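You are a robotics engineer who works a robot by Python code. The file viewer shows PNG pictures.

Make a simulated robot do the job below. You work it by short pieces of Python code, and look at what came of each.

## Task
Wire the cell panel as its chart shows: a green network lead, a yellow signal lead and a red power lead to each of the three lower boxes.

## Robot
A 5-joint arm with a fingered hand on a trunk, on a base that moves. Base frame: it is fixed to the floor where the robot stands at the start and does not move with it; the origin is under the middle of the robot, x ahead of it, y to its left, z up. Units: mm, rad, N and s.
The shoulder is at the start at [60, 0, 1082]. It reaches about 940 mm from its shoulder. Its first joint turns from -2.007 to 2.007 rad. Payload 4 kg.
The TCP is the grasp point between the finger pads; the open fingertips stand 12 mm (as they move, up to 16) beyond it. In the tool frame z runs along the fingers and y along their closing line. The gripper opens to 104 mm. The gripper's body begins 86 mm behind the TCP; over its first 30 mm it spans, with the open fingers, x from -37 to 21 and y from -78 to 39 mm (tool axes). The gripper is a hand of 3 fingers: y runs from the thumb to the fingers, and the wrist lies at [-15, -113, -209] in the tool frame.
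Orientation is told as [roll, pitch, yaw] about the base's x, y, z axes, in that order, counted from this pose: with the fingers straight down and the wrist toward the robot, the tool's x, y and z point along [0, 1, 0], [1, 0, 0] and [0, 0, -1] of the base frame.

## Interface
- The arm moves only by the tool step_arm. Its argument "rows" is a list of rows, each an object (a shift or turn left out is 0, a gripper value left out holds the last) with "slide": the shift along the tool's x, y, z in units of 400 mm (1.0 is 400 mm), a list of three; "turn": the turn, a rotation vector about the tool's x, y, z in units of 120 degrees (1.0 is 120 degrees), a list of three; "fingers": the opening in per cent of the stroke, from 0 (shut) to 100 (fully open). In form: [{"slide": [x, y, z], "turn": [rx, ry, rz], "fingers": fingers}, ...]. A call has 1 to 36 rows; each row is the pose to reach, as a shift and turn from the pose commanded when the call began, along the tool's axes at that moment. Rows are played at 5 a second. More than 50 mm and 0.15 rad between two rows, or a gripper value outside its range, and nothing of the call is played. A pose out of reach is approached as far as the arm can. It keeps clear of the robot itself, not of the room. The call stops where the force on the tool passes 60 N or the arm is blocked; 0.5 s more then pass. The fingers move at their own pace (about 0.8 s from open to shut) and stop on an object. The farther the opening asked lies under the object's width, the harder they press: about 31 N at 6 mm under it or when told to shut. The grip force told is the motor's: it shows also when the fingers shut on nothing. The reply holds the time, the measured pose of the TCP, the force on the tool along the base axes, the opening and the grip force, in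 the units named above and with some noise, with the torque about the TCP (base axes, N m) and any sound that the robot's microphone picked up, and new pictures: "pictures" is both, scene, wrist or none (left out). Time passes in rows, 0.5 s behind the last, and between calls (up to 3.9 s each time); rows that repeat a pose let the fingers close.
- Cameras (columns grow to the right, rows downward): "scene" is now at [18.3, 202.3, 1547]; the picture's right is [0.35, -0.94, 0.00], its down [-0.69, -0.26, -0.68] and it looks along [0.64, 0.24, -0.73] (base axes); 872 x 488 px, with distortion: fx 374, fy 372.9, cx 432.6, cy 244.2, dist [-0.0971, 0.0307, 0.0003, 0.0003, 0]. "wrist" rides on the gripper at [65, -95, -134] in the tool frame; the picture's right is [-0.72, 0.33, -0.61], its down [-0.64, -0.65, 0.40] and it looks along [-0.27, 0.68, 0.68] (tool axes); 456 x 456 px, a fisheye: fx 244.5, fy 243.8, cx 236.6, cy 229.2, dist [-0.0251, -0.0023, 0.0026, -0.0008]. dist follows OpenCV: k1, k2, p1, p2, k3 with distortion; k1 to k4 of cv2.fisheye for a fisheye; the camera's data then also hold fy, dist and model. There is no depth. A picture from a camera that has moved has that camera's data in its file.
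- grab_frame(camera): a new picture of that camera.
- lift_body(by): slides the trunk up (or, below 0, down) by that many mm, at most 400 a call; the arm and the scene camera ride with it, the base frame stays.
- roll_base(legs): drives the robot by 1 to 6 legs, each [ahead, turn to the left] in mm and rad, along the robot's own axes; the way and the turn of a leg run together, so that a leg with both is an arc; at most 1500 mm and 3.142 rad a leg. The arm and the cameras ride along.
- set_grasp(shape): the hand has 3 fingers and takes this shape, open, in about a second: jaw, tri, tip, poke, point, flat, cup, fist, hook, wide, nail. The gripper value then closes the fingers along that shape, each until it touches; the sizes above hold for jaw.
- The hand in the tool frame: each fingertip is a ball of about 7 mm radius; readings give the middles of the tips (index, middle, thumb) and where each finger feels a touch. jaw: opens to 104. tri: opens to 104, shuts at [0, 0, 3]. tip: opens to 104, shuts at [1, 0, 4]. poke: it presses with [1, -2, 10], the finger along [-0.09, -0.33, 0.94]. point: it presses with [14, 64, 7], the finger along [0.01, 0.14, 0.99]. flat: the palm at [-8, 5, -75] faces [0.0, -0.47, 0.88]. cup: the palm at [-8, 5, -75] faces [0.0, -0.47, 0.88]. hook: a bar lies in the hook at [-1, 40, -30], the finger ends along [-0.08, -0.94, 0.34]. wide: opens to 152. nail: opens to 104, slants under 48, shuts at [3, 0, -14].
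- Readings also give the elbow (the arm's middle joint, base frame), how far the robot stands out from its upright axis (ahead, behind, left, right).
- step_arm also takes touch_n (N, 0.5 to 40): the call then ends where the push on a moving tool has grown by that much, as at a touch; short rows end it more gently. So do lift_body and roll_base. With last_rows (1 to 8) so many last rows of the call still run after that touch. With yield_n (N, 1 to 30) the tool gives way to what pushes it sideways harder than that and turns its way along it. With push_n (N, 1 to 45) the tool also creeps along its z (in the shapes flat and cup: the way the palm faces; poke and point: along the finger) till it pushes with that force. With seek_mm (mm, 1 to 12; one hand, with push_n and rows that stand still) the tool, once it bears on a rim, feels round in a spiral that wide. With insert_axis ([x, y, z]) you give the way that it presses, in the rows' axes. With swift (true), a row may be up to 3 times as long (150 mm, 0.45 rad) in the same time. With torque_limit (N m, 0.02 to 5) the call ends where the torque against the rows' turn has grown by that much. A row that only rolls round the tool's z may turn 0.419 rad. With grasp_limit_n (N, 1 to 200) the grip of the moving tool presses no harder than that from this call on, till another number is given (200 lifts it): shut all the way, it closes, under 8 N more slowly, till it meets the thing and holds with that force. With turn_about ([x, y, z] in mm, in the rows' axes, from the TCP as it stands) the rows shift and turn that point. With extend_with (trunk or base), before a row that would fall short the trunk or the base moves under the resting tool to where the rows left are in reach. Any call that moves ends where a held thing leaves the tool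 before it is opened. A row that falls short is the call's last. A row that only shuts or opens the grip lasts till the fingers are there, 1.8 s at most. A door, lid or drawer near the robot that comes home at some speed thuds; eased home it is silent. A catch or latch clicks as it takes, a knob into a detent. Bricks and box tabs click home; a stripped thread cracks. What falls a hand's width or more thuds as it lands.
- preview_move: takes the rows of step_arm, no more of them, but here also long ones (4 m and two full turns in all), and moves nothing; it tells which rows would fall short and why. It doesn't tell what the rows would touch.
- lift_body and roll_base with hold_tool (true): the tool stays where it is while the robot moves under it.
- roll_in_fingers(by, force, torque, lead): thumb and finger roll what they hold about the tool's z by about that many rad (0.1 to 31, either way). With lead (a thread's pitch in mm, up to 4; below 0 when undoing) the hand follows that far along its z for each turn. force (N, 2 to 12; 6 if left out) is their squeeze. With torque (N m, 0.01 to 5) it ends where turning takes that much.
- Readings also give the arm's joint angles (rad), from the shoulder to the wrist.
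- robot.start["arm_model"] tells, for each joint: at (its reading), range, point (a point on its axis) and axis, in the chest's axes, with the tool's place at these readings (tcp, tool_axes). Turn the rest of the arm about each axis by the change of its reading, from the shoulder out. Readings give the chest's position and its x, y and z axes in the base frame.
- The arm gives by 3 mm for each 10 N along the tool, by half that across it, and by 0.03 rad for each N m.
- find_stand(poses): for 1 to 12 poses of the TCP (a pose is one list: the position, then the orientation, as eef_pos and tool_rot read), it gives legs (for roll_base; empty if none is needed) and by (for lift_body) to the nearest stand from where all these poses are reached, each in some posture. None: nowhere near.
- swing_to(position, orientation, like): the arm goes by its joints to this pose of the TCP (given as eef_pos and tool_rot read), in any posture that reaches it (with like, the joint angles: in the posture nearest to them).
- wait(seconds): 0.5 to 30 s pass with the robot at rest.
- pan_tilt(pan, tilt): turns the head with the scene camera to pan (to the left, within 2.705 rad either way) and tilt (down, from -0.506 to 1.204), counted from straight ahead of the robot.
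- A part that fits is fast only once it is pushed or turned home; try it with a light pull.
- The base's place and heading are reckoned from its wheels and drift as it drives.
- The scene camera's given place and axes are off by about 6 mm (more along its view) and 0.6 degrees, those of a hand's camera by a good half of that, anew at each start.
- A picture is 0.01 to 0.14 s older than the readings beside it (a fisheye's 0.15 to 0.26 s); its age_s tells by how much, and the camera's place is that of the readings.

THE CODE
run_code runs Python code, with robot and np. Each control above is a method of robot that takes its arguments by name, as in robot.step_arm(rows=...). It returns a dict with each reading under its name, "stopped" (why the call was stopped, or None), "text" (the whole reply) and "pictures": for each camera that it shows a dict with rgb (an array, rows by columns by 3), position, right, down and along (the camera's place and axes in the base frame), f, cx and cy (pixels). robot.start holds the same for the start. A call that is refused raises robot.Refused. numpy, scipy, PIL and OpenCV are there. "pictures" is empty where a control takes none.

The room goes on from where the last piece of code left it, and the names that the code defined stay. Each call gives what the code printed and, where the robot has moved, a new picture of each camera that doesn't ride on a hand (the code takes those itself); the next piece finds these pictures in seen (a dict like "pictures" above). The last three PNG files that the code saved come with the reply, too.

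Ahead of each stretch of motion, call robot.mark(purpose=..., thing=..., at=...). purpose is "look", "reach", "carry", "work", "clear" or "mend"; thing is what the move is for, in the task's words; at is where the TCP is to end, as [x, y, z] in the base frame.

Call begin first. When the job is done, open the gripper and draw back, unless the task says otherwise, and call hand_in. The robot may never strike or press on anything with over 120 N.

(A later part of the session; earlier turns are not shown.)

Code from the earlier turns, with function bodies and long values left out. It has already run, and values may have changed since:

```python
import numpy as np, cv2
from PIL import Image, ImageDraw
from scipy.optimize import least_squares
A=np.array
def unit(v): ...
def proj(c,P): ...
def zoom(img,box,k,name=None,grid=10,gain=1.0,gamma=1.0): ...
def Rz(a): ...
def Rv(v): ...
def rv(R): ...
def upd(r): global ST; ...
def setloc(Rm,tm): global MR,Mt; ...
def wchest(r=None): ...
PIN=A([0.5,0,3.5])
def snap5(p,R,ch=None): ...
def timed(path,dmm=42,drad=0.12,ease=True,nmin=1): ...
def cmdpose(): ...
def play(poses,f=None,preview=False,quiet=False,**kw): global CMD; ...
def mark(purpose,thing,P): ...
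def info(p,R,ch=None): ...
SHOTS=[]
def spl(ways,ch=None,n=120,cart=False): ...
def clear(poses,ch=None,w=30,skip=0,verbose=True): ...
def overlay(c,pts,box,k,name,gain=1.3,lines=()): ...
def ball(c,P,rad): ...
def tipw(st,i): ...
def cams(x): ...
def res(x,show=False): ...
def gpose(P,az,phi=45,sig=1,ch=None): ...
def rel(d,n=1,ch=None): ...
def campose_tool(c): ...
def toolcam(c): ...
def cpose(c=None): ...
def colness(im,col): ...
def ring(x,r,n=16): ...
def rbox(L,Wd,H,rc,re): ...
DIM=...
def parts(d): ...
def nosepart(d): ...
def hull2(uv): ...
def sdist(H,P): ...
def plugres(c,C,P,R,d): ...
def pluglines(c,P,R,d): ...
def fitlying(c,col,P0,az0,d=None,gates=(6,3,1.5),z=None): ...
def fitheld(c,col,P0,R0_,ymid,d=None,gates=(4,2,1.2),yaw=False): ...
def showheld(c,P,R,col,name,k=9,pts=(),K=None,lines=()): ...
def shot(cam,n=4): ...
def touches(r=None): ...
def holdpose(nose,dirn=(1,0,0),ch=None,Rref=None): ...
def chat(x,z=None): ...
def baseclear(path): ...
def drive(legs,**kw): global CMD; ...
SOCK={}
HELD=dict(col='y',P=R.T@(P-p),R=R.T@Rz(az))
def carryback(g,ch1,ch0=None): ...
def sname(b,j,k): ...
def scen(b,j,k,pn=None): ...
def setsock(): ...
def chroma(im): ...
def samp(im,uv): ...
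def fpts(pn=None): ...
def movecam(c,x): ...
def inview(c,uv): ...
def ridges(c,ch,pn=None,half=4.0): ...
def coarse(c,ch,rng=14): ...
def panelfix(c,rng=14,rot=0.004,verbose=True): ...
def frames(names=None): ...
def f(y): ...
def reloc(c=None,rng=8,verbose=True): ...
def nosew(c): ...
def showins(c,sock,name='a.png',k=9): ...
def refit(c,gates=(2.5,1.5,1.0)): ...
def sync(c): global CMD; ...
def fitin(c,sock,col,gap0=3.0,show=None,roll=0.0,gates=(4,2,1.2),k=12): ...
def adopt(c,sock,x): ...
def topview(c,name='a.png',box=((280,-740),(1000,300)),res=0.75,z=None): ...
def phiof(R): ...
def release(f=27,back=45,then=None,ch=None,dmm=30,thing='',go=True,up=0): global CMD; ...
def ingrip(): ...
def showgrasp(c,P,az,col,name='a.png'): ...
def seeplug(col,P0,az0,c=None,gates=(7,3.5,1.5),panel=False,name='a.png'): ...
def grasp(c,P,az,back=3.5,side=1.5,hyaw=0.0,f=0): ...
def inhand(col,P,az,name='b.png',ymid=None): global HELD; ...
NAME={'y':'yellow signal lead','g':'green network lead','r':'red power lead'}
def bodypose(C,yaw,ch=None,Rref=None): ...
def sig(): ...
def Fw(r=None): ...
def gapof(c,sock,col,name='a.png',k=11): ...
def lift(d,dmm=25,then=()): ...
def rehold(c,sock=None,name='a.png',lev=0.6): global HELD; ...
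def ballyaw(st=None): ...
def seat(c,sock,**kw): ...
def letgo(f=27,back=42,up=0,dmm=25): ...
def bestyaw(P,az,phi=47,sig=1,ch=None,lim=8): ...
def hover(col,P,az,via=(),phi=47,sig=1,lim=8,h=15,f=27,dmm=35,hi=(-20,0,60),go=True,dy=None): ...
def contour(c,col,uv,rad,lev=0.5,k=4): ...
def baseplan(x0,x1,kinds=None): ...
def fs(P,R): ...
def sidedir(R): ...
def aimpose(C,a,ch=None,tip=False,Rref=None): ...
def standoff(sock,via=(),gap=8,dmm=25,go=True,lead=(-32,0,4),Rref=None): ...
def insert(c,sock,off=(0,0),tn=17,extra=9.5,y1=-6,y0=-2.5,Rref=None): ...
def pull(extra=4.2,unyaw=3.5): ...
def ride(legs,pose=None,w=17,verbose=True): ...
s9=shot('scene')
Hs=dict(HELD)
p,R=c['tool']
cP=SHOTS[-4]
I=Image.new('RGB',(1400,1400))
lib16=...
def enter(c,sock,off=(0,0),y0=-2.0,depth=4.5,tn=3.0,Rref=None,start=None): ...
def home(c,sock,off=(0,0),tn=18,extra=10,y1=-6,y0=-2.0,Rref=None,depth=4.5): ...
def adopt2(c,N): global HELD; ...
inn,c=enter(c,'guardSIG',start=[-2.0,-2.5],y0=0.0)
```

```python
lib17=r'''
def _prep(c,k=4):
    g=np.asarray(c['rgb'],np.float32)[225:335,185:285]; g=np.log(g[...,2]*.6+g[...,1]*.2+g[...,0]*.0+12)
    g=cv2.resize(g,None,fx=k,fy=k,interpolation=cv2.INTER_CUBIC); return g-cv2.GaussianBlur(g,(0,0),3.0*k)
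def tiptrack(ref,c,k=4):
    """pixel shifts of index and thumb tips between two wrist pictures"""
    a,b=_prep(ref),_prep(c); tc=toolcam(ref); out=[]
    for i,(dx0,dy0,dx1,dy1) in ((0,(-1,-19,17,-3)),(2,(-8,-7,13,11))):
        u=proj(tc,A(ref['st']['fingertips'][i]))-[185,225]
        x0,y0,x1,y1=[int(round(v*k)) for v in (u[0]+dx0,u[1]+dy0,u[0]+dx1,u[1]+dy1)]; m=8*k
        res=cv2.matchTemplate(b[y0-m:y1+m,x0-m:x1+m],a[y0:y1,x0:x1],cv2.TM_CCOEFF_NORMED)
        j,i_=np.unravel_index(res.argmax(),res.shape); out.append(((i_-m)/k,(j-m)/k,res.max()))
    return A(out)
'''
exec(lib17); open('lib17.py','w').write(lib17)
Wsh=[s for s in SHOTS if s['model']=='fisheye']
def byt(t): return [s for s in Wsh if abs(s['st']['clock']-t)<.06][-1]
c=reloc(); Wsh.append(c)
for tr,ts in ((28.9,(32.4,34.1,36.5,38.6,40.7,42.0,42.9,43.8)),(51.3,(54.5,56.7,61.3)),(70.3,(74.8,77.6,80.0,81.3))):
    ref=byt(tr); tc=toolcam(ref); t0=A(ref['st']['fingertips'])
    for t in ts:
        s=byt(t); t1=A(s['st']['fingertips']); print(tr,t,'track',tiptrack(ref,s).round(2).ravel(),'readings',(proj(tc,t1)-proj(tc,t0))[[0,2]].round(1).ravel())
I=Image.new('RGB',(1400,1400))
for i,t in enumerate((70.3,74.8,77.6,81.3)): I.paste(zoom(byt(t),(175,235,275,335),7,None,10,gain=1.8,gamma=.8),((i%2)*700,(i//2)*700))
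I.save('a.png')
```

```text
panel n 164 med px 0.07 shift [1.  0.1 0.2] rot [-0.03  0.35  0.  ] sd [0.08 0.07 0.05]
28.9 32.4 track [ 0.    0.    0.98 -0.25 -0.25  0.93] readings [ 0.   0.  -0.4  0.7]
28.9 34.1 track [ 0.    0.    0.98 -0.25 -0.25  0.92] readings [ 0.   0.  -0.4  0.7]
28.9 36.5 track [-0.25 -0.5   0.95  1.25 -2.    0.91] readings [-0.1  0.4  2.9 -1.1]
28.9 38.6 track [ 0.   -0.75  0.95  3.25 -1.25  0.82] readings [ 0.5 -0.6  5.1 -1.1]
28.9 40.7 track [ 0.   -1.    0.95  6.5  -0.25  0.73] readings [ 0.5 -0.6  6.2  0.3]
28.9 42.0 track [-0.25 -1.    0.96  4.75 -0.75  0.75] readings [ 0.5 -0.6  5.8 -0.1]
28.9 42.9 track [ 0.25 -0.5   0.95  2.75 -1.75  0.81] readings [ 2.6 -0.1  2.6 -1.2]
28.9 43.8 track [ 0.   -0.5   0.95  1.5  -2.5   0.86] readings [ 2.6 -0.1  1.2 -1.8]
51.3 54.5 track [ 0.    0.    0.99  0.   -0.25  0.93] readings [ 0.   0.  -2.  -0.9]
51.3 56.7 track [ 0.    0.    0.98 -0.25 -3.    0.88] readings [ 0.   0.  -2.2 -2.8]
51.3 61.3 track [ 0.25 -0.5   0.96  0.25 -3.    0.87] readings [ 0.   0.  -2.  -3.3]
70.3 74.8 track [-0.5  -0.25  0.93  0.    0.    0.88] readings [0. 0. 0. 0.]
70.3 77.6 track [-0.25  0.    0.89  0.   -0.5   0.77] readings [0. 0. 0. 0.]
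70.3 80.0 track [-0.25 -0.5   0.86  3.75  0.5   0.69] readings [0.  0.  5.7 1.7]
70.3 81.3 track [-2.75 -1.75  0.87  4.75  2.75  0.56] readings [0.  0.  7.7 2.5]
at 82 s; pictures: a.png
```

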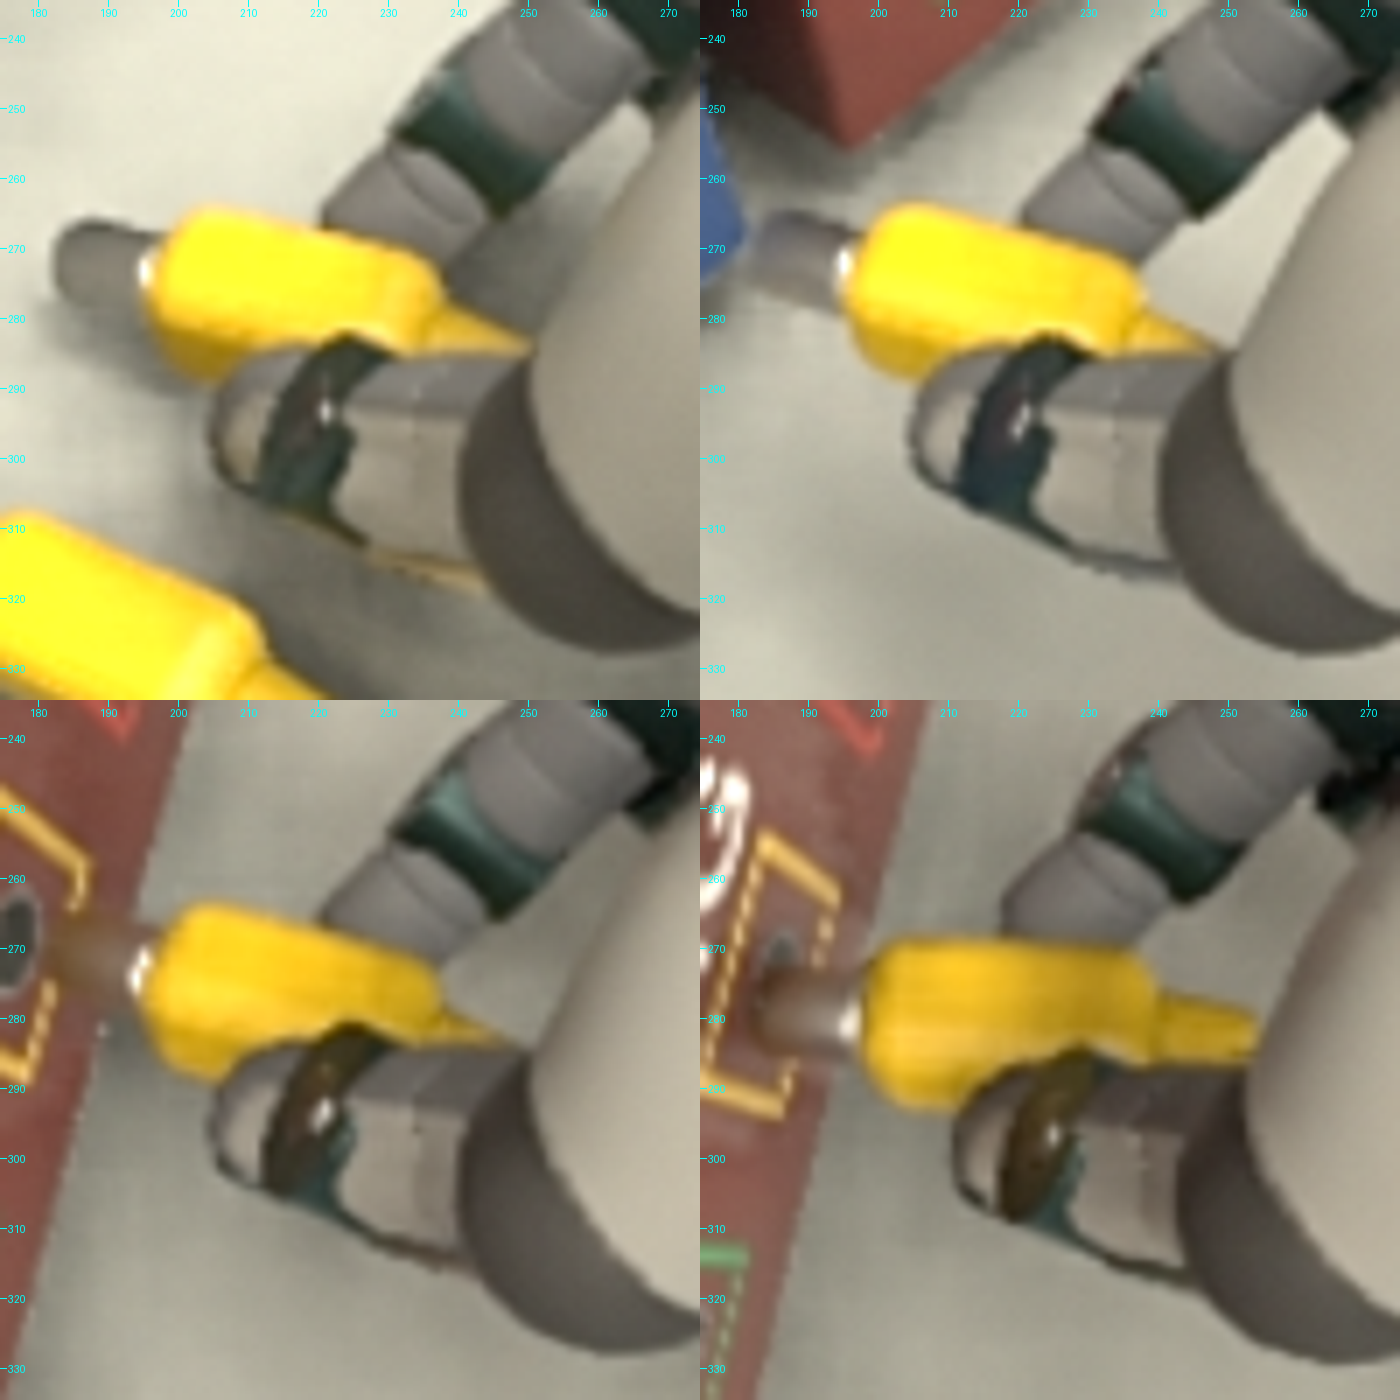

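```python
lib18=r'''
def tipdisp(ref,c):
    tr=tiptrack(ref,c); tc=toolcam(ref); t0=A(ref['st']['fingertips'])[[0,2]]; D=[]
    for t,s in zip(t0,tr):
        J=np.stack([proj(tc,t+e)-proj(tc,t) for e in np.eye(3)[:2]],1); D.append(np.r_[np.linalg.solve(J,s[:2]),0])
    return A(D),tr
def rehold(c,sock=None,name='a.png',lev=0.55,pitch0=0.0,verbose=True):
    global HELD
    ref=REF['c']; col=REF['col']; d=DIM[col]; tc=toolcam(c); D,tr=tipdisp(ref,c); t0=A(ref['st']['fingertips']); m0=A([0.6,REF['P'][1],3.4])
    dd=D[0]-D[1]; dd[1]=0; Rf=Rv(np.cross([0,1,0],dd)/(d['W']+5.7)); m=m0+D.mean(0); b=Rf@A([0,1.,0])
    Rt=Rf@REF['R']; P0=m+Rf@(REF['P']-m0); sd=-b*np.sign(-b@Rt[:,1])
    C=contour(tc,col,proj(tc,P0),50,lev=lev); o=(lev-.5)*2
    def mk(x):
        Rp=Rv(-sd*x[0]); Rn=Rp@Rt@Rz(x[4]); return m+Rp@(P0-m)+Rn@x[1:4],Rn
    best=None
    for p0 in (pitch0,pitch0+.1,pitch0-.1):
        x=A([p0,0,0,0,0.])
        for g in (3.5,2.0,1.2):
            K=C[np.abs(plugres(tc,C,*mk(x),d)+o)<g]
            def f(y):
                e=plugres(tc,K,*mk(y),d)+o; e=np.sign(e)*np.sqrt(np.log1p((e/(g/3))**2))*(g/3)
                return np.r_[e/0.9,y[0]/0.2,y[1]/1.0,y[2]/0.4,y[3]/0.5,y[4]/0.02]
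            s=least_squares(f,x,x_scale=[.05,1,1,1,.05]); x=s.x
        sc=s.cost+0.25*(len(C)-len(K))
        if best is None or sc<best[0]: best=(sc,x,K,s)
    _,x,K,s=best; Q,Rn=mk(x); HELD=dict(col=col,P=Q,R=Rn); HELD['by']=ballyaw0()+np.degrees(rv(Rf)@REF['R'][:,2])*np.sign(-REF['R'][1,1])
    print('fingers',D[:,:2].round(1).ravel(),'ncc',tr[:,2].round(2),'| pitch up %.1f slip %s yaw %.1f ballyaw %.1f n %d/%d'%(np.degrees(x[0]),x[1:4].round(1),np.degrees(x[4]),HELD['by'],len(K),len(C)))
    if not verbose: return
    if sock: showins(c,sock,name)
    else: showheld(c,Q,Rn,col,name,K=K)
def ballyaw0(): return float(np.degrees(np.arcsin(-REF['R'][1,0])))
_inhand0=globals().get('_inhand0',inhand)
def inhand(col,P,az,name='b.png',ymid=None):
    global REF
    tp=A(ST['fingertips'])
    c=_inhand0(col,P,az,name,ymid=(0.4*((tp[0,1]+tp[2,1])/2+0.7)+0.3) if ymid is None else ymid); REF=dict(HELD,c=c); return c
'''
exec(lib18); open('lib18.py','w').write(lib18)
def refof(t,P,az,ym):
    # in-hand fit on a stored picture
    global shot,ST,REF
    s0,st0=shot,ST; c_=byt(t); shot=lambda *a,**k:c_; ST=c_['st']; M0=(MR,Mt); setloc(*c_['M'])
    try: inhand('y',A(P),az,'b.png',ym)
    finally: shot=s0; ST=st0; setloc(*M0)
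for tr,P_,a_,ts,sk in ((28.9,[763.4,133.1,858.15],.06,(34.1,36.5,38.6,40.7,43.8),'camSIG'),(51.3,[633,21.3,858.15],.02,(56.7,61.3),'gripSIG'),(70.3,[611.2,-126.8,858.15],.03,(74.8,77.6,80.0,81.3),'guardSIG')):
    refof(tr,P_,a_,None)
    for t in ts:
        s=byt(t); print(t,end=' '); rehold(s,verbose=False); n,Rp=nosew(s); print('      nose',(n-SOCK[sk]).round(1),'axis',np.degrees(Rp[1:,0]).round(1))
rehold(c,'guardSIG')
```

```text
held: pinch rel [-2.1  1.3  0.4] yaw in hand 4.7 dyaw 1.5 n 93 e 0.22 phi 47.8 ym 1.1
34.1 fingers [-0.  -0.   0.2  0. ] ncc [0.98 0.92] | pitch up 0.0 slip [ 0.1 -0.1  0. ] yaw -0.3 ballyaw 4.3 n 88/231
      nose [-9.9  1.4  0.1] axis [-0.6 -0.2]
36.5 fingers [ 0.4  0.2 -0.2  1.9] ncc [0.95 0.91] | pitch up 1.4 slip [ 0.3  0.3 -0.5] yaw -0.3 ballyaw 5.8 n 99/322
      nose [ 6.1 -0.1  1.4] axis [0.4 1. ]
38.6 fingers [ 0.3  0.6 -1.8  2.3] ncc [0.95 0.82] | pitch up 2.6 slip [-0.4  0.3 -0.5] yaw -0.4 ballyaw 8.4 n 96/286
      nose [ 7.5 -0.2  1.5] axis [2.3 1.8]
40.7 fingers [ 0.3  0.7 -4.3  3.2] ncc [0.95 0.73] | pitch up 0.9 slip [-0.8  0.4 -0.5] yaw -0.5 ballyaw 12.9 n 88/263
      nose [12.  -0.4 -0. ] axis [0.9 0.1]
43.8 fingers [ 0.2  0.4 -0.2  2.3] ncc [0.95 0.86] | pitch up -1.0 slip [ 0.5  0.4 -0.5] yaw 0.1 ballyaw 5.4 n 94/268
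      nose [10.9 -1.4 -1.3] axis [-5.5 -2.9]
held: pinch rel [-3.8  0.6  1.5] yaw in hand 2.6 dyaw 1.2 n 99 e 0.26 phi 44.6 ym 0.4
56.7 fingers [-0.  -0.   1.1  1.8] ncc [0.98 0.88] | pitch up -0.6 slip [ 0.2 -0.  -0.1] yaw -0.4 ballyaw 0.6 n 90/92
      nose [-6.8 -1.7 -1.4] axis [-3.4 -1. ]
61.3 fingers [-0.   0.5  0.8  2. ] ncc [0.96 0.87] | pitch up -3.4 slip [ 0.3  0.3 -0.4] yaw -0.2 ballyaw 1.2 n 95/105
      nose [11.3 -2.  -3. ] axis [-5.6 -2.7]
held: pinch rel [-4.9 -0.   1.5] yaw in hand 0.1 dyaw 1.2 n 100 e 0.27 phi 46.2 ym -0.0
74.8 fingers [ 0.4 -0.1 -0.  -0. ] ncc [0.93 0.88] | pitch up 3.0 slip [ 0.  -0.1 -0.1] yaw -0.7 ballyaw 0.9 n 98/99
      nose [-48.5 124.   26.3] axis [20.5  1.8]
77.6 fingers [ 0.2 -0.1  0.2  0.3] ncc [0.89 0.77] | pitch up 4.0 slip [ 0.4  0.2 -0.2] yaw -0.3 ballyaw 0.2 n 100/303
      nose [-6.8 -0.7  0.3] axis [-3.8  2.4]
80.0 fingers [ 0.4  0.2 -2.7  1.4] ncc [0.86 0.69] | pitch up 8.1 slip [-0.7  0.4 -0.3] yaw -0.2 ballyaw 5.6 n 105/321
      nose [ 2.6 -0.3 -0.1] axis [-0.9  7.8]
81.3 fingers [ 2.6 -0.3 -4.   0.4] ncc [0.87 0.56] | pitch up 1.5 slip [-0.8  0.3 -0.3] yaw -0.2 ballyaw 12.1 n 105/306
      nose [-0.2  3.1 -0.3] axis [ 9.  -0.9]
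fingers [ 2.6 -0.3 -4.   0.4] ncc [0.87 0.56] | pitch up 1.5 slip [-0.8  0.3 -0.3] yaw -0.2 ballyaw 12.1 n 105/306
nose - socket [-0.2   3.13 -0.31] axis [ 0.988  0.157 -0.015] roll 15.6
at 82 s; pictures: b.png, a.png
```

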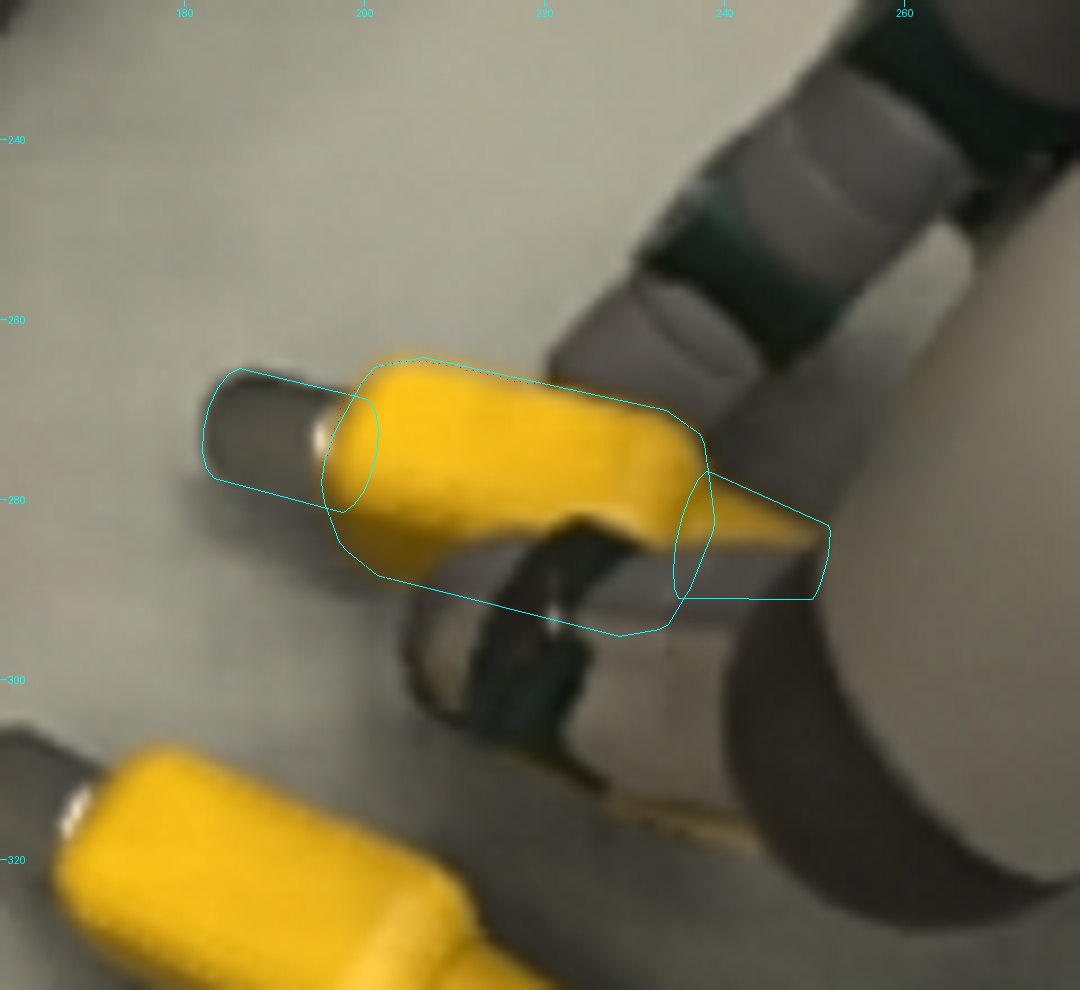

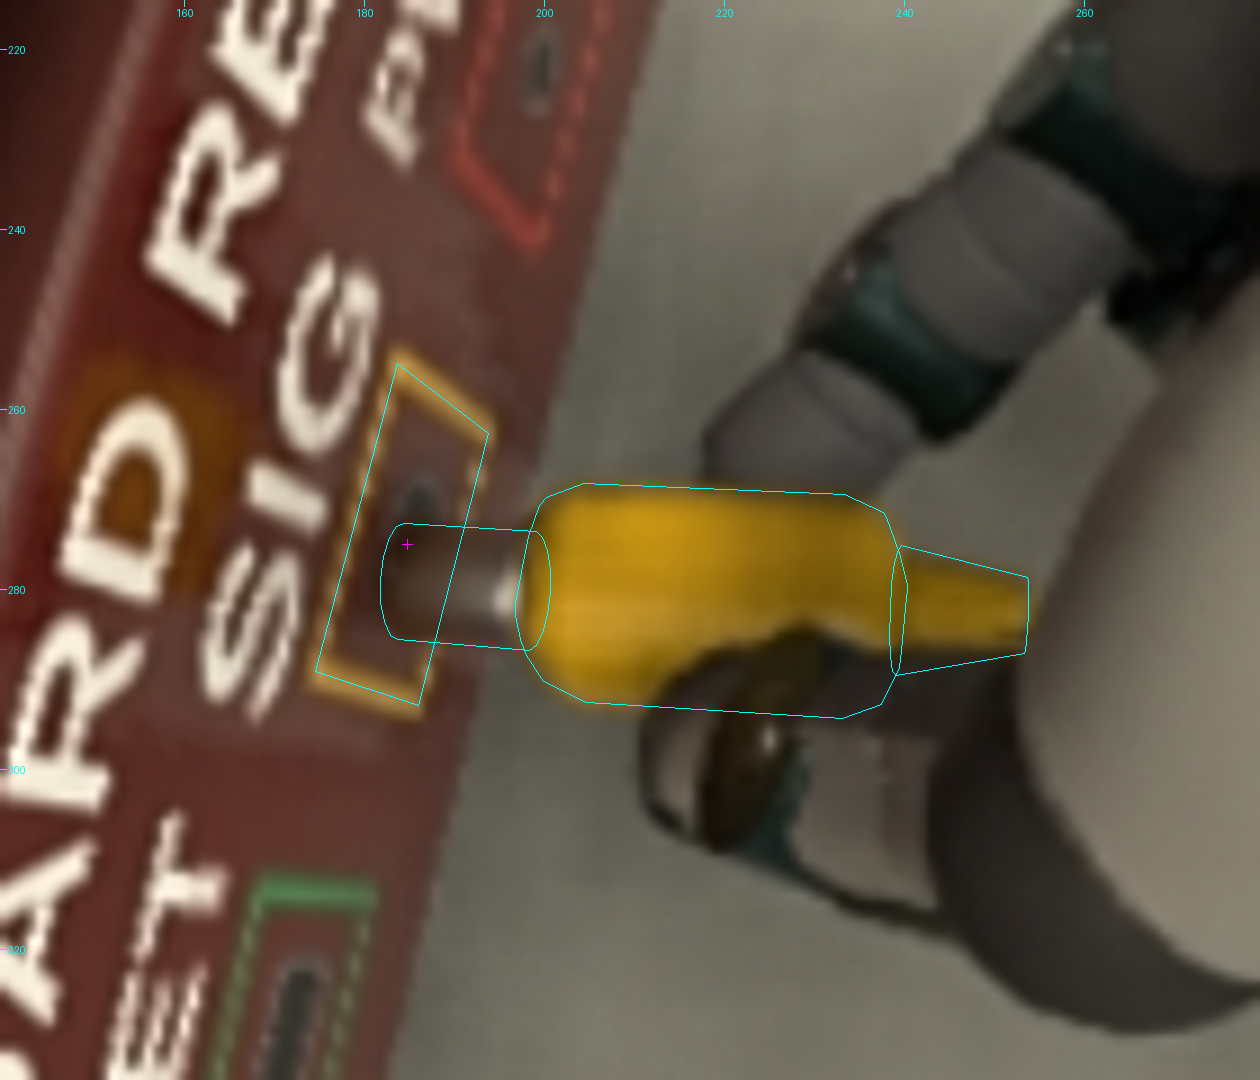

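```python
sync(c); S=SOCK['guardSIG']; p,R=cmdpose()
g=aimpose(S+[-5,0,0],0,tip=True); b=snap5(p+[-4,0,0],R)
path=timed(spl([(p,R),b,g[:2]],cart=True),dmm=4,drad=0.07); clear(path,w=17,skip=2); print(np.degrees(g[2]),info(*g[:2]))
play(path); c=reloc(); rehold(c,'guardSIG')
```

```text
clear {'table': (30.9, 5, 8), 'boxes': (28.8, 0, 3)} qmargin 0.85 reach 0.945
22.270405215827626 q [-1.1   1.11  0.88  0.61  1.65] err 0.000 reach 0.945 margin 0.85
t 83.5 pinch [ 655.6 -417.   895.5] F [-0.6  0.1  0.3] M [-0.01 -0.01  0.  ] w 10.7 g 14.0 tips [[1.1, 11.2, 3.7], [-9.1, -2.0, -59.3], [-0.4, -13.7, 2.0]] stop None
    touch: [[0.6, 8.0, 4.0], -, [-1.9, -8.7, 2.4]]
    joints allow a turn about the tool's z of: [0.0, -0.175]
    err to aim [-0.2  0.7 -0.3] [-0.01 -0.05  0.14]
panel n 163 med px 0.09 shift [-0.8  1.9  0. ] rot [-0.59  0.13  0.72] sd [0.08 0.08 0.05]
fingers [-0.2  0.1 -2.2  0. ] ncc [0.9 0.6] | pitch up 4.8 slip [-0.5  0.2 -0.3] yaw -0.6 ballyaw 3.8 n 100/306
nose - socket [-4.2  -3.55 -0.8 ] axis [ 0.988 -0.154 -0.019] roll 29.9
at 84 s; pictures: scene, a.png
```

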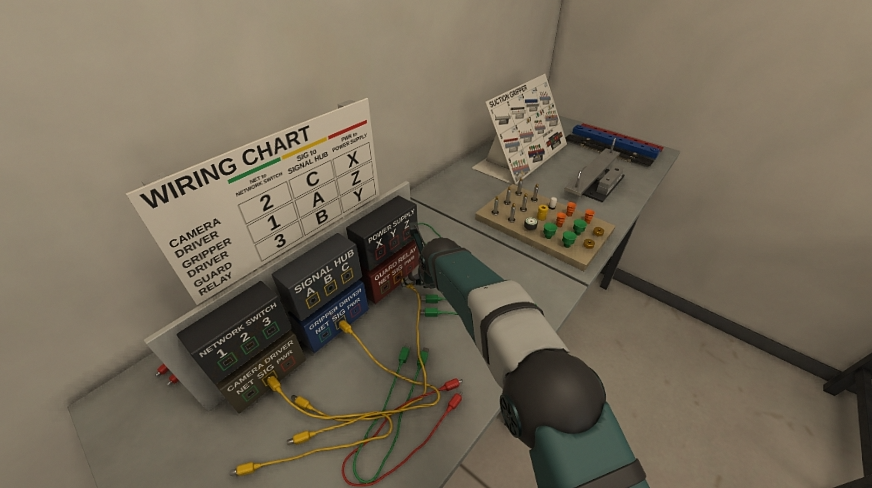

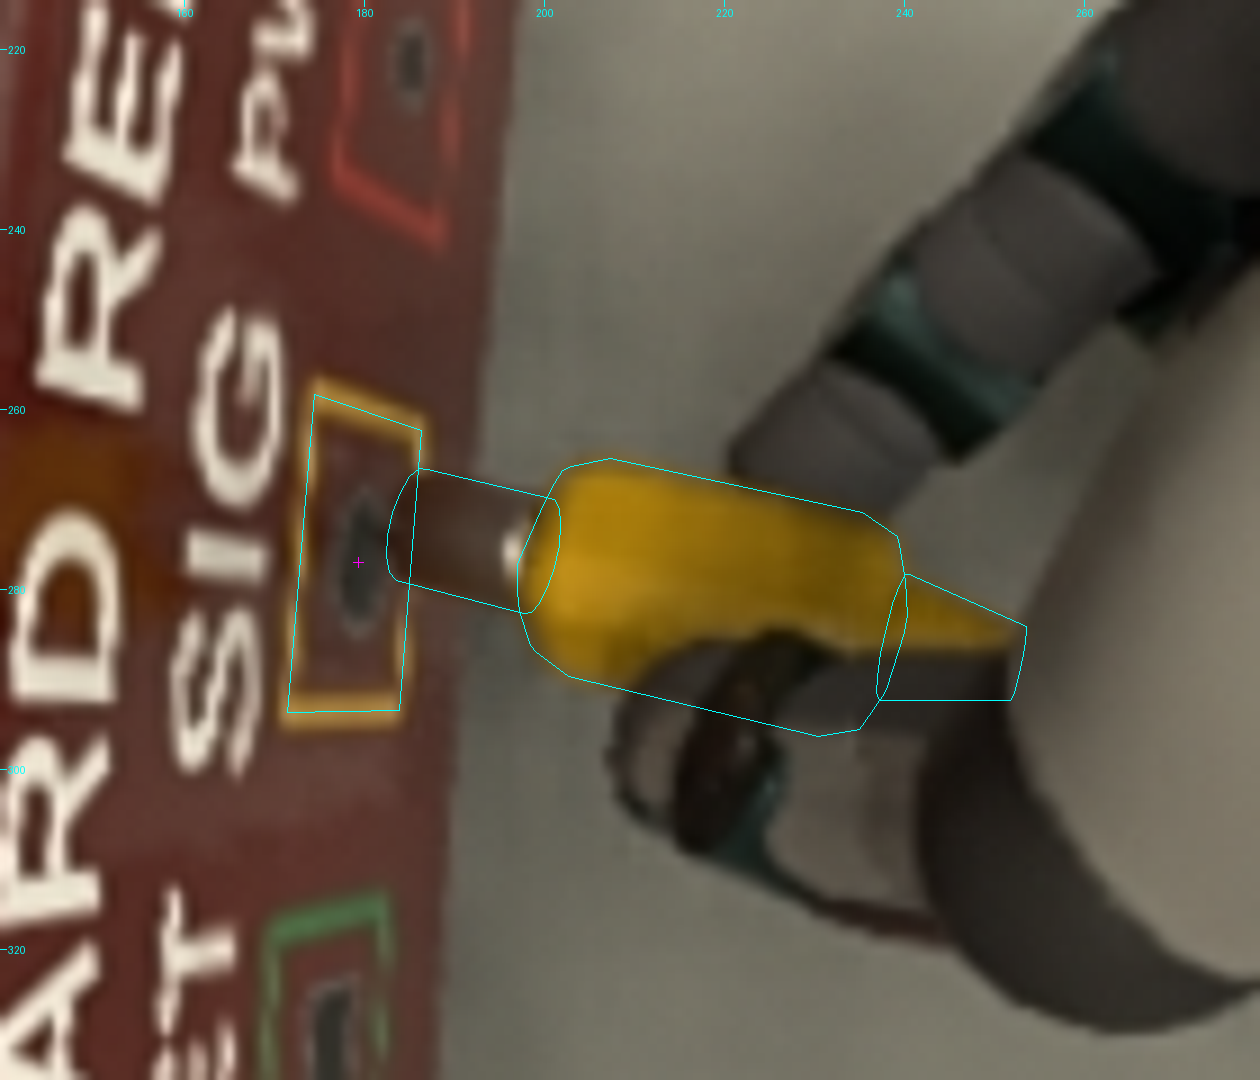

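```python
c=reloc(); rehold(c,verbose=False)
mark('work',NAME['y'],S-[20,0,0])
inn,c=enter(c,'guardSIG',start=[-4.5,-4.5,-3.5],y0=-1.5)
print(inn); rehold(c,'guardSIG')
```

```text
panel n 164 med px 0.09 shift [0.4 1.7 0. ] rot [-0.59  0.12  0.  ] sd [0.08 0.08 0.05]
fingers [-0.2  0.1 -2.2  0. ] ncc [0.9 0.6] | pitch up 4.6 slip [-0.5  0.2 -0.3] yaw -0.7 ballyaw 3.8 n 98/316
Traceback (most recent call last):
  File "code56", line 3, in <module>
    inn,c=enter(c,'guardSIG',start=[-4.5,-4.5,-3.5],y0=-1.5)
          ~~~~~^^^^^^^^^^^^^^^^^^^^^^^^^^^^^^^^^^^^^^^^^^^^^
Refused: row 1 steps farther than a row can; nothing moved
at 84 s; pictures: scene
```

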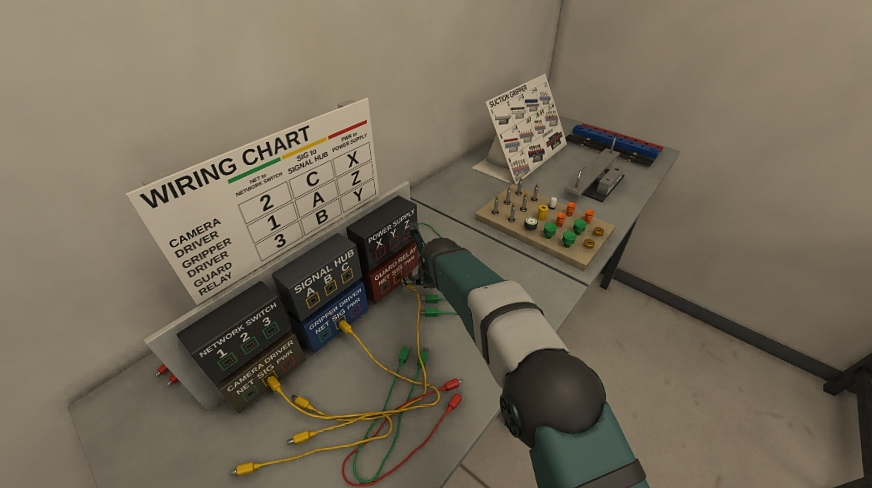

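```python
lib19=r'''
def fine(poses,drad=0.06):
    out=[]; a=cmdpose()
    for b in poses:
        w_=rv(a[1].T@b[1]); n=int(np.ceil(np.linalg.norm(w_)/drad+1e-9))
        for t in np.linspace(0,1,n+1)[1:-1]: out.append(snap5(a[0]+(b[0]-a[0])*t,a[1]@Rv(w_*t)))
        out.append(b); a=b
    return out
def enter(c,sock,off=(0,0),y0=-2.0,depth=4.5,tn=3.0,Rref=None,start=None):
    sync(c); S=SOCK[sock]; n0=nosew(c)[0][0]-S[0]
    ds=([min(n0+2.5,-4.5)] if start is None else list(start))+[-2.5,-0.7,0.9,2.5,depth]
    poses=fine([aimpose(S+[x,off[0],off[1]],y0,tip=True,Rref=Rref)[:2] for x in ds])
    mark('work',NAME[HELD['col']],poses[-1][0]); r=play(poses,touch_n=tn)
    c=reloc(); return (not r['stopped']) and Fw()[0]>-2.5,c
def home(c,sock,off=(0,0),tn=18,extra=10,y1=None,Rref=None):
    d=DIM[HELD['col']]; S=SOCK[sock]; r_=d['L']/2+d['nl']; sd=sidedir(c['tool'][1]); sync(c)
    n,Rp=nosew(c); y0=float(np.clip(np.degrees(Rp[:,0]@sd),-2.5,0))
    if y1 is None: y1=float(np.clip(-(9.0+ballyaw0()*.5-HELD['by'])+1.5,-8,0))
    print('y0 %.1f y1 %.1f'%(y0,y1))
    arm=unit((S-wchest()[0])*[1,1,0]); give=-arm[1]*arm[0]*2; n0=n[0]-S[0]; poses=[]
    for x in np.arange(n0+1.2,d['nl']+extra+.1,1.7):
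        t=np.clip((x-n0)/(d['nl']+2-n0),0,1)
        poses.append(aimpose(S+[x-r_,off[0]+1.2*t*give,off[1]+.5*t]+sd*0.5,y0+(y1-y0)*t,Rref=Rref)[:2])
    poses=fine(poses); b,qm,rm=clear(poses[:4],w=17,skip=2); assert qm>0.01 and rm<0.995
    r=play(poses,touch_n=tn)
    ok='snap' in r['text'] or 'click' in r['text']
    if ok: pull()
    c=reloc(); gapof(c,sock,HELD['col'],'b.png'); return ok,c
'''
exec(lib19); open('lib19.py','w').write(lib19)
inn,c=enter(c,'guardSIG',start=[-4.5,-4],y0=-1.5)
print(inn); rehold(c,'guardSIG')
```

```text
t 86.1 pinch [ 660.7 -417.9  896.8] F [-2.8 -0.5 -0.6] M [ 0.03  0.03 -0.02] w 9.9 g 18.9 tips [[5.2, 11.0, 4.3], [-9.1, -2.0, -59.3], [-5.9, -12.0, 1.7]] stop stopped in row 9: the force on the tool changed by as much as was asked; the commanded pose now lies on the row's line, as far along as the tool got
    touch: [[2.8, 7.6, 4.2], -, [-3.2, -6.7, 1.6]]
    joints allow a turn about the tool's z of: [0.175, 0.0]
    stopped in row 9: the force on the tool changed by as much as was asked; the commanded pose now lies on the row's line, as far along as the tool got
    err to aim [-4.8 -0.8  0.2] [ 0.25 -0.22 -0.5 ]
panel n 156 med px 0.08 shift [ 1.6 -0.1 -0.8] rot [ 0.03  0.26 -0.68] sd [0.08 0.07 0.05]
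False
fingers [ 2.4 -0.2 -5.4  0.9] ncc [0.86 0.41] | pitch up 4.1 slip [-1.2  0.5 -0.3] yaw -0.3 ballyaw 14.2 n 104/282
nose - socket [-0.13  4.52  0.72] axis [0.987 0.152 0.044] roll 14.8
at 87 s; pictures: scene, a.png
```

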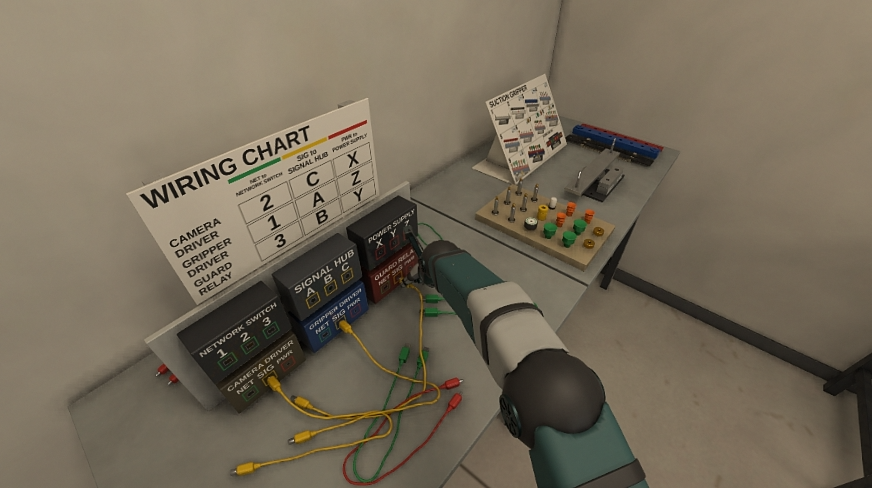

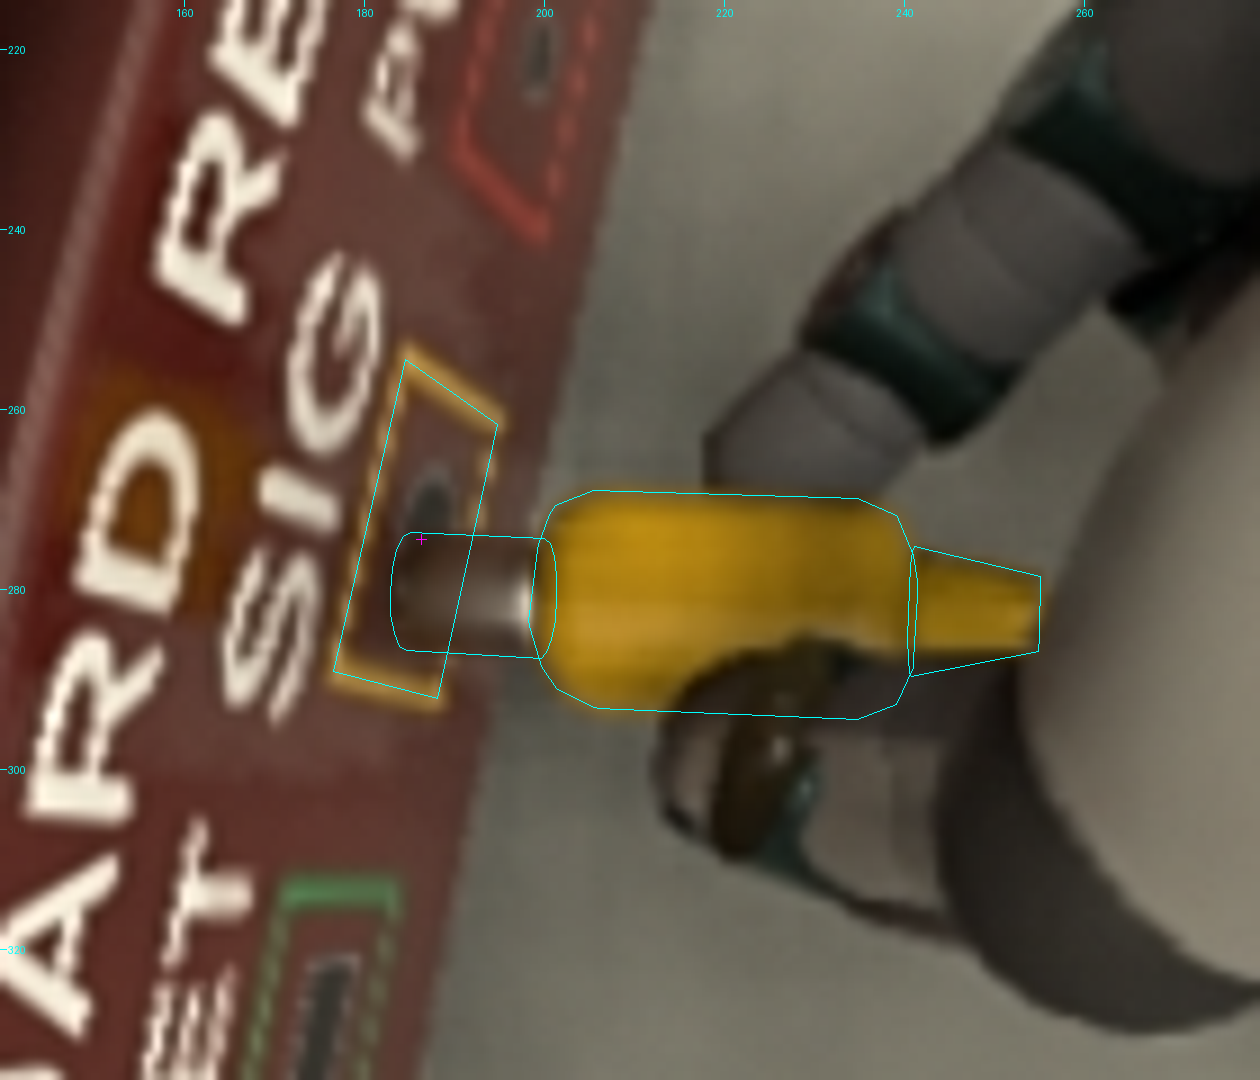

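```python
sync(c); p,R=cmdpose(); mark('mend',NAME['y'],p+[-5,0,0])
b=snap5(p+[-5.5,0.5,-0.5],R)
play([snap5(p+[-3,0.3,0],R),b,b,b],grasp_limit_n=15)
c=reloc(); rehold(c,'guardSIG')
```

```text
t 87.8 pinch [ 656.8 -415.5  895.3] F [ 0.1 -0.6 -0.3] M [-0.01  0.04 -0.03] w 10.0 g 6.9 tips [[-0.5, 12.1, 4.5], [-9.1, -2.0, -59.3], [1.2, -14.3, 3.2]] stop None
    mean force: [0.04, 0.51, 0.03]
    touch: [[1.2, 8.1, 4.2], -, [0.8, -8.6, 3.0]]
    joints allow a turn about the tool's z of: [0.175, 0.0]
    err to aim [ 0.   1.7 -0.1] [-0.02 -0.42 -0.16]
panel n 168 med px 0.08 shift [2.2 0.1 1.5] rot [-0.02  0.39  0.01] sd [0.08 0.07 0.05]
fingers [ 0.3  0.5  0.4 -0.9] ncc [0.88 0.68] | pitch up 11.2 slip [-1.2 -0.1 -0.2] yaw -1.0 ballyaw -0.2 n 92/318
nose - socket [-3.28 -3.71  2.3 ] axis [ 0.985 -0.165  0.049] roll 28.7
at 88 s; pictures: scene, a.png
```

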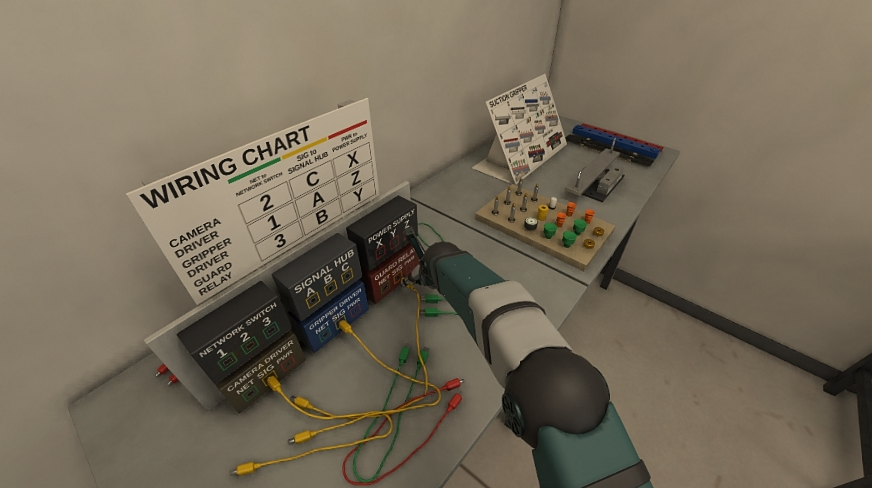

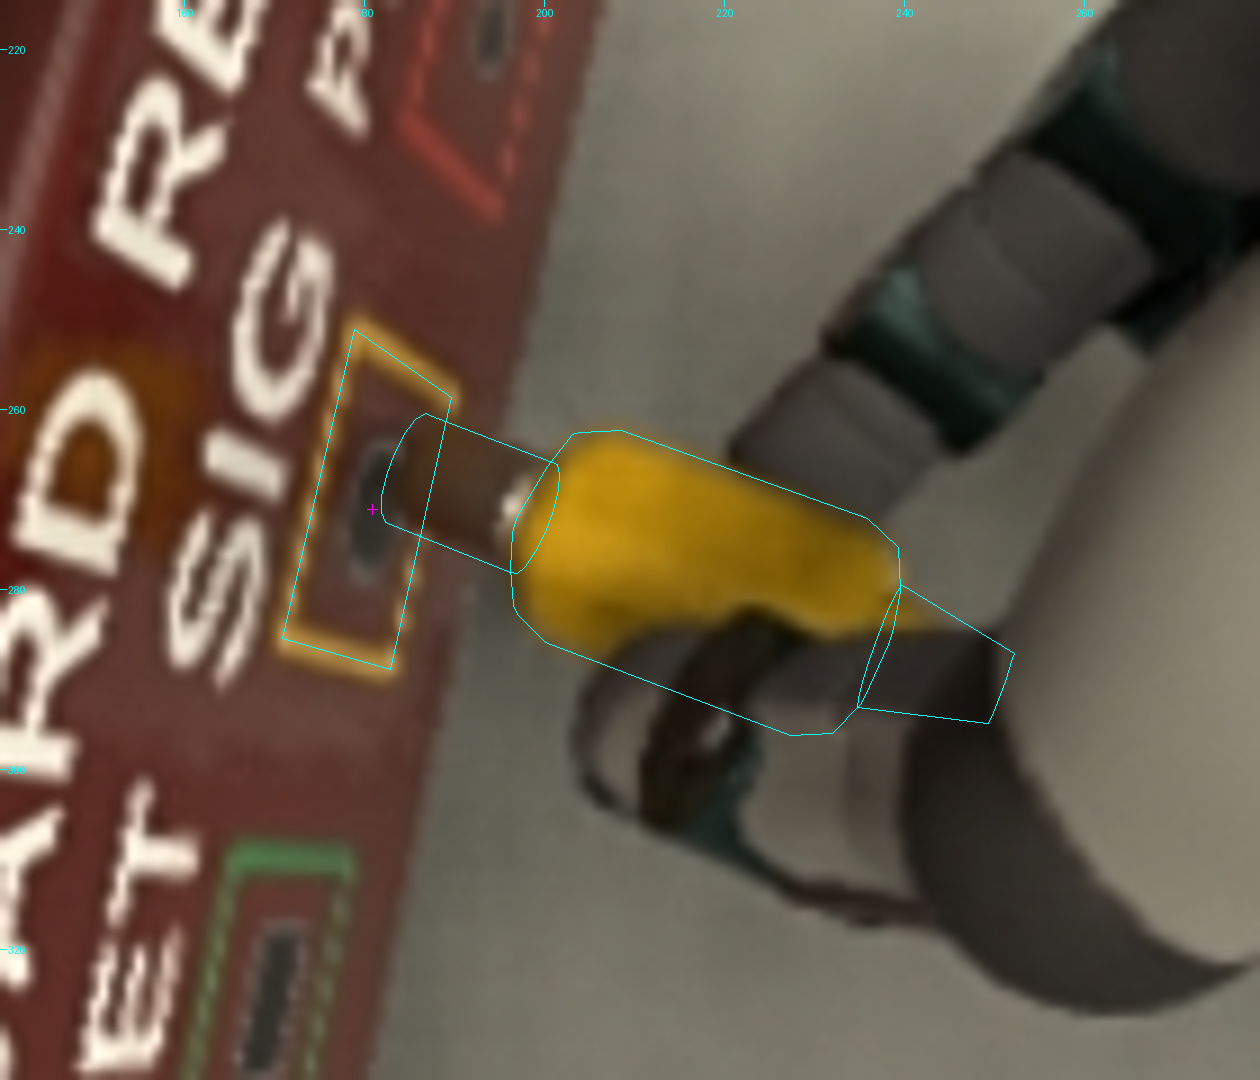

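```python
sync(c)
g=aimpose(S+[-6,0,0],-2.5,tip=True); p,R=cmdpose()
path=fine([g[:2]],0.07); clear(path+[aimpose(S+[11.5,0,0],-8,tip=True)[:2]],w=17,skip=2); print(np.degrees(g[2]),info(*g[:2]))
play(path,grasp_limit_n=200); c=reloc(); rehold(c,'guardSIG',pitch0=.2)
```

```text
clear {'table': (34.9, 0, 8), 'boxes': (5.8, 3, 17)} qmargin 0.43 reach 0.992
25.311111505695642 q [-1.1   1.12  0.84  0.62  1.35] err -0.000 reach 0.951 margin 0.81
t 89.0 pinch [ 654.8 -416.4  898.5] F [-0.8 -0.2  0.2] M [-0.01  0.    0.02] w 9.8 g 14.2 tips [[-0.5, 12.1, 4.5], [-9.1, -2.0, -59.3], [-2.2, -13.0, 1.4]] stop None
    touch: [[-0.3, 8.2, 3.6], -, [-1.4, -8.2, 3.1]]
    joints allow a turn about the tool's z of: [0.349, 0.0]
    err to aim [ 0.3 -0.2  2.7] [ 0.04 -0.2  -0.3 ]
panel n 159 med px 0.07 shift [ 0.5  0.  -0.3] rot [ 0.09  0.09 -0.41] sd [0.08 0.07 0.05]
fingers [ 0.1  0.2 -2.5 -0.2] ncc [0.86 0.51] | pitch up 10.1 slip [-1.2 -0.2 -0.1] yaw -0.8 ballyaw 4.9 n 97/187
nose - socket [-8.09  2.49 -0.15] axis [0.998 0.058 0.007] roll 21.3
at 89 s; pictures: scene, a.png
```

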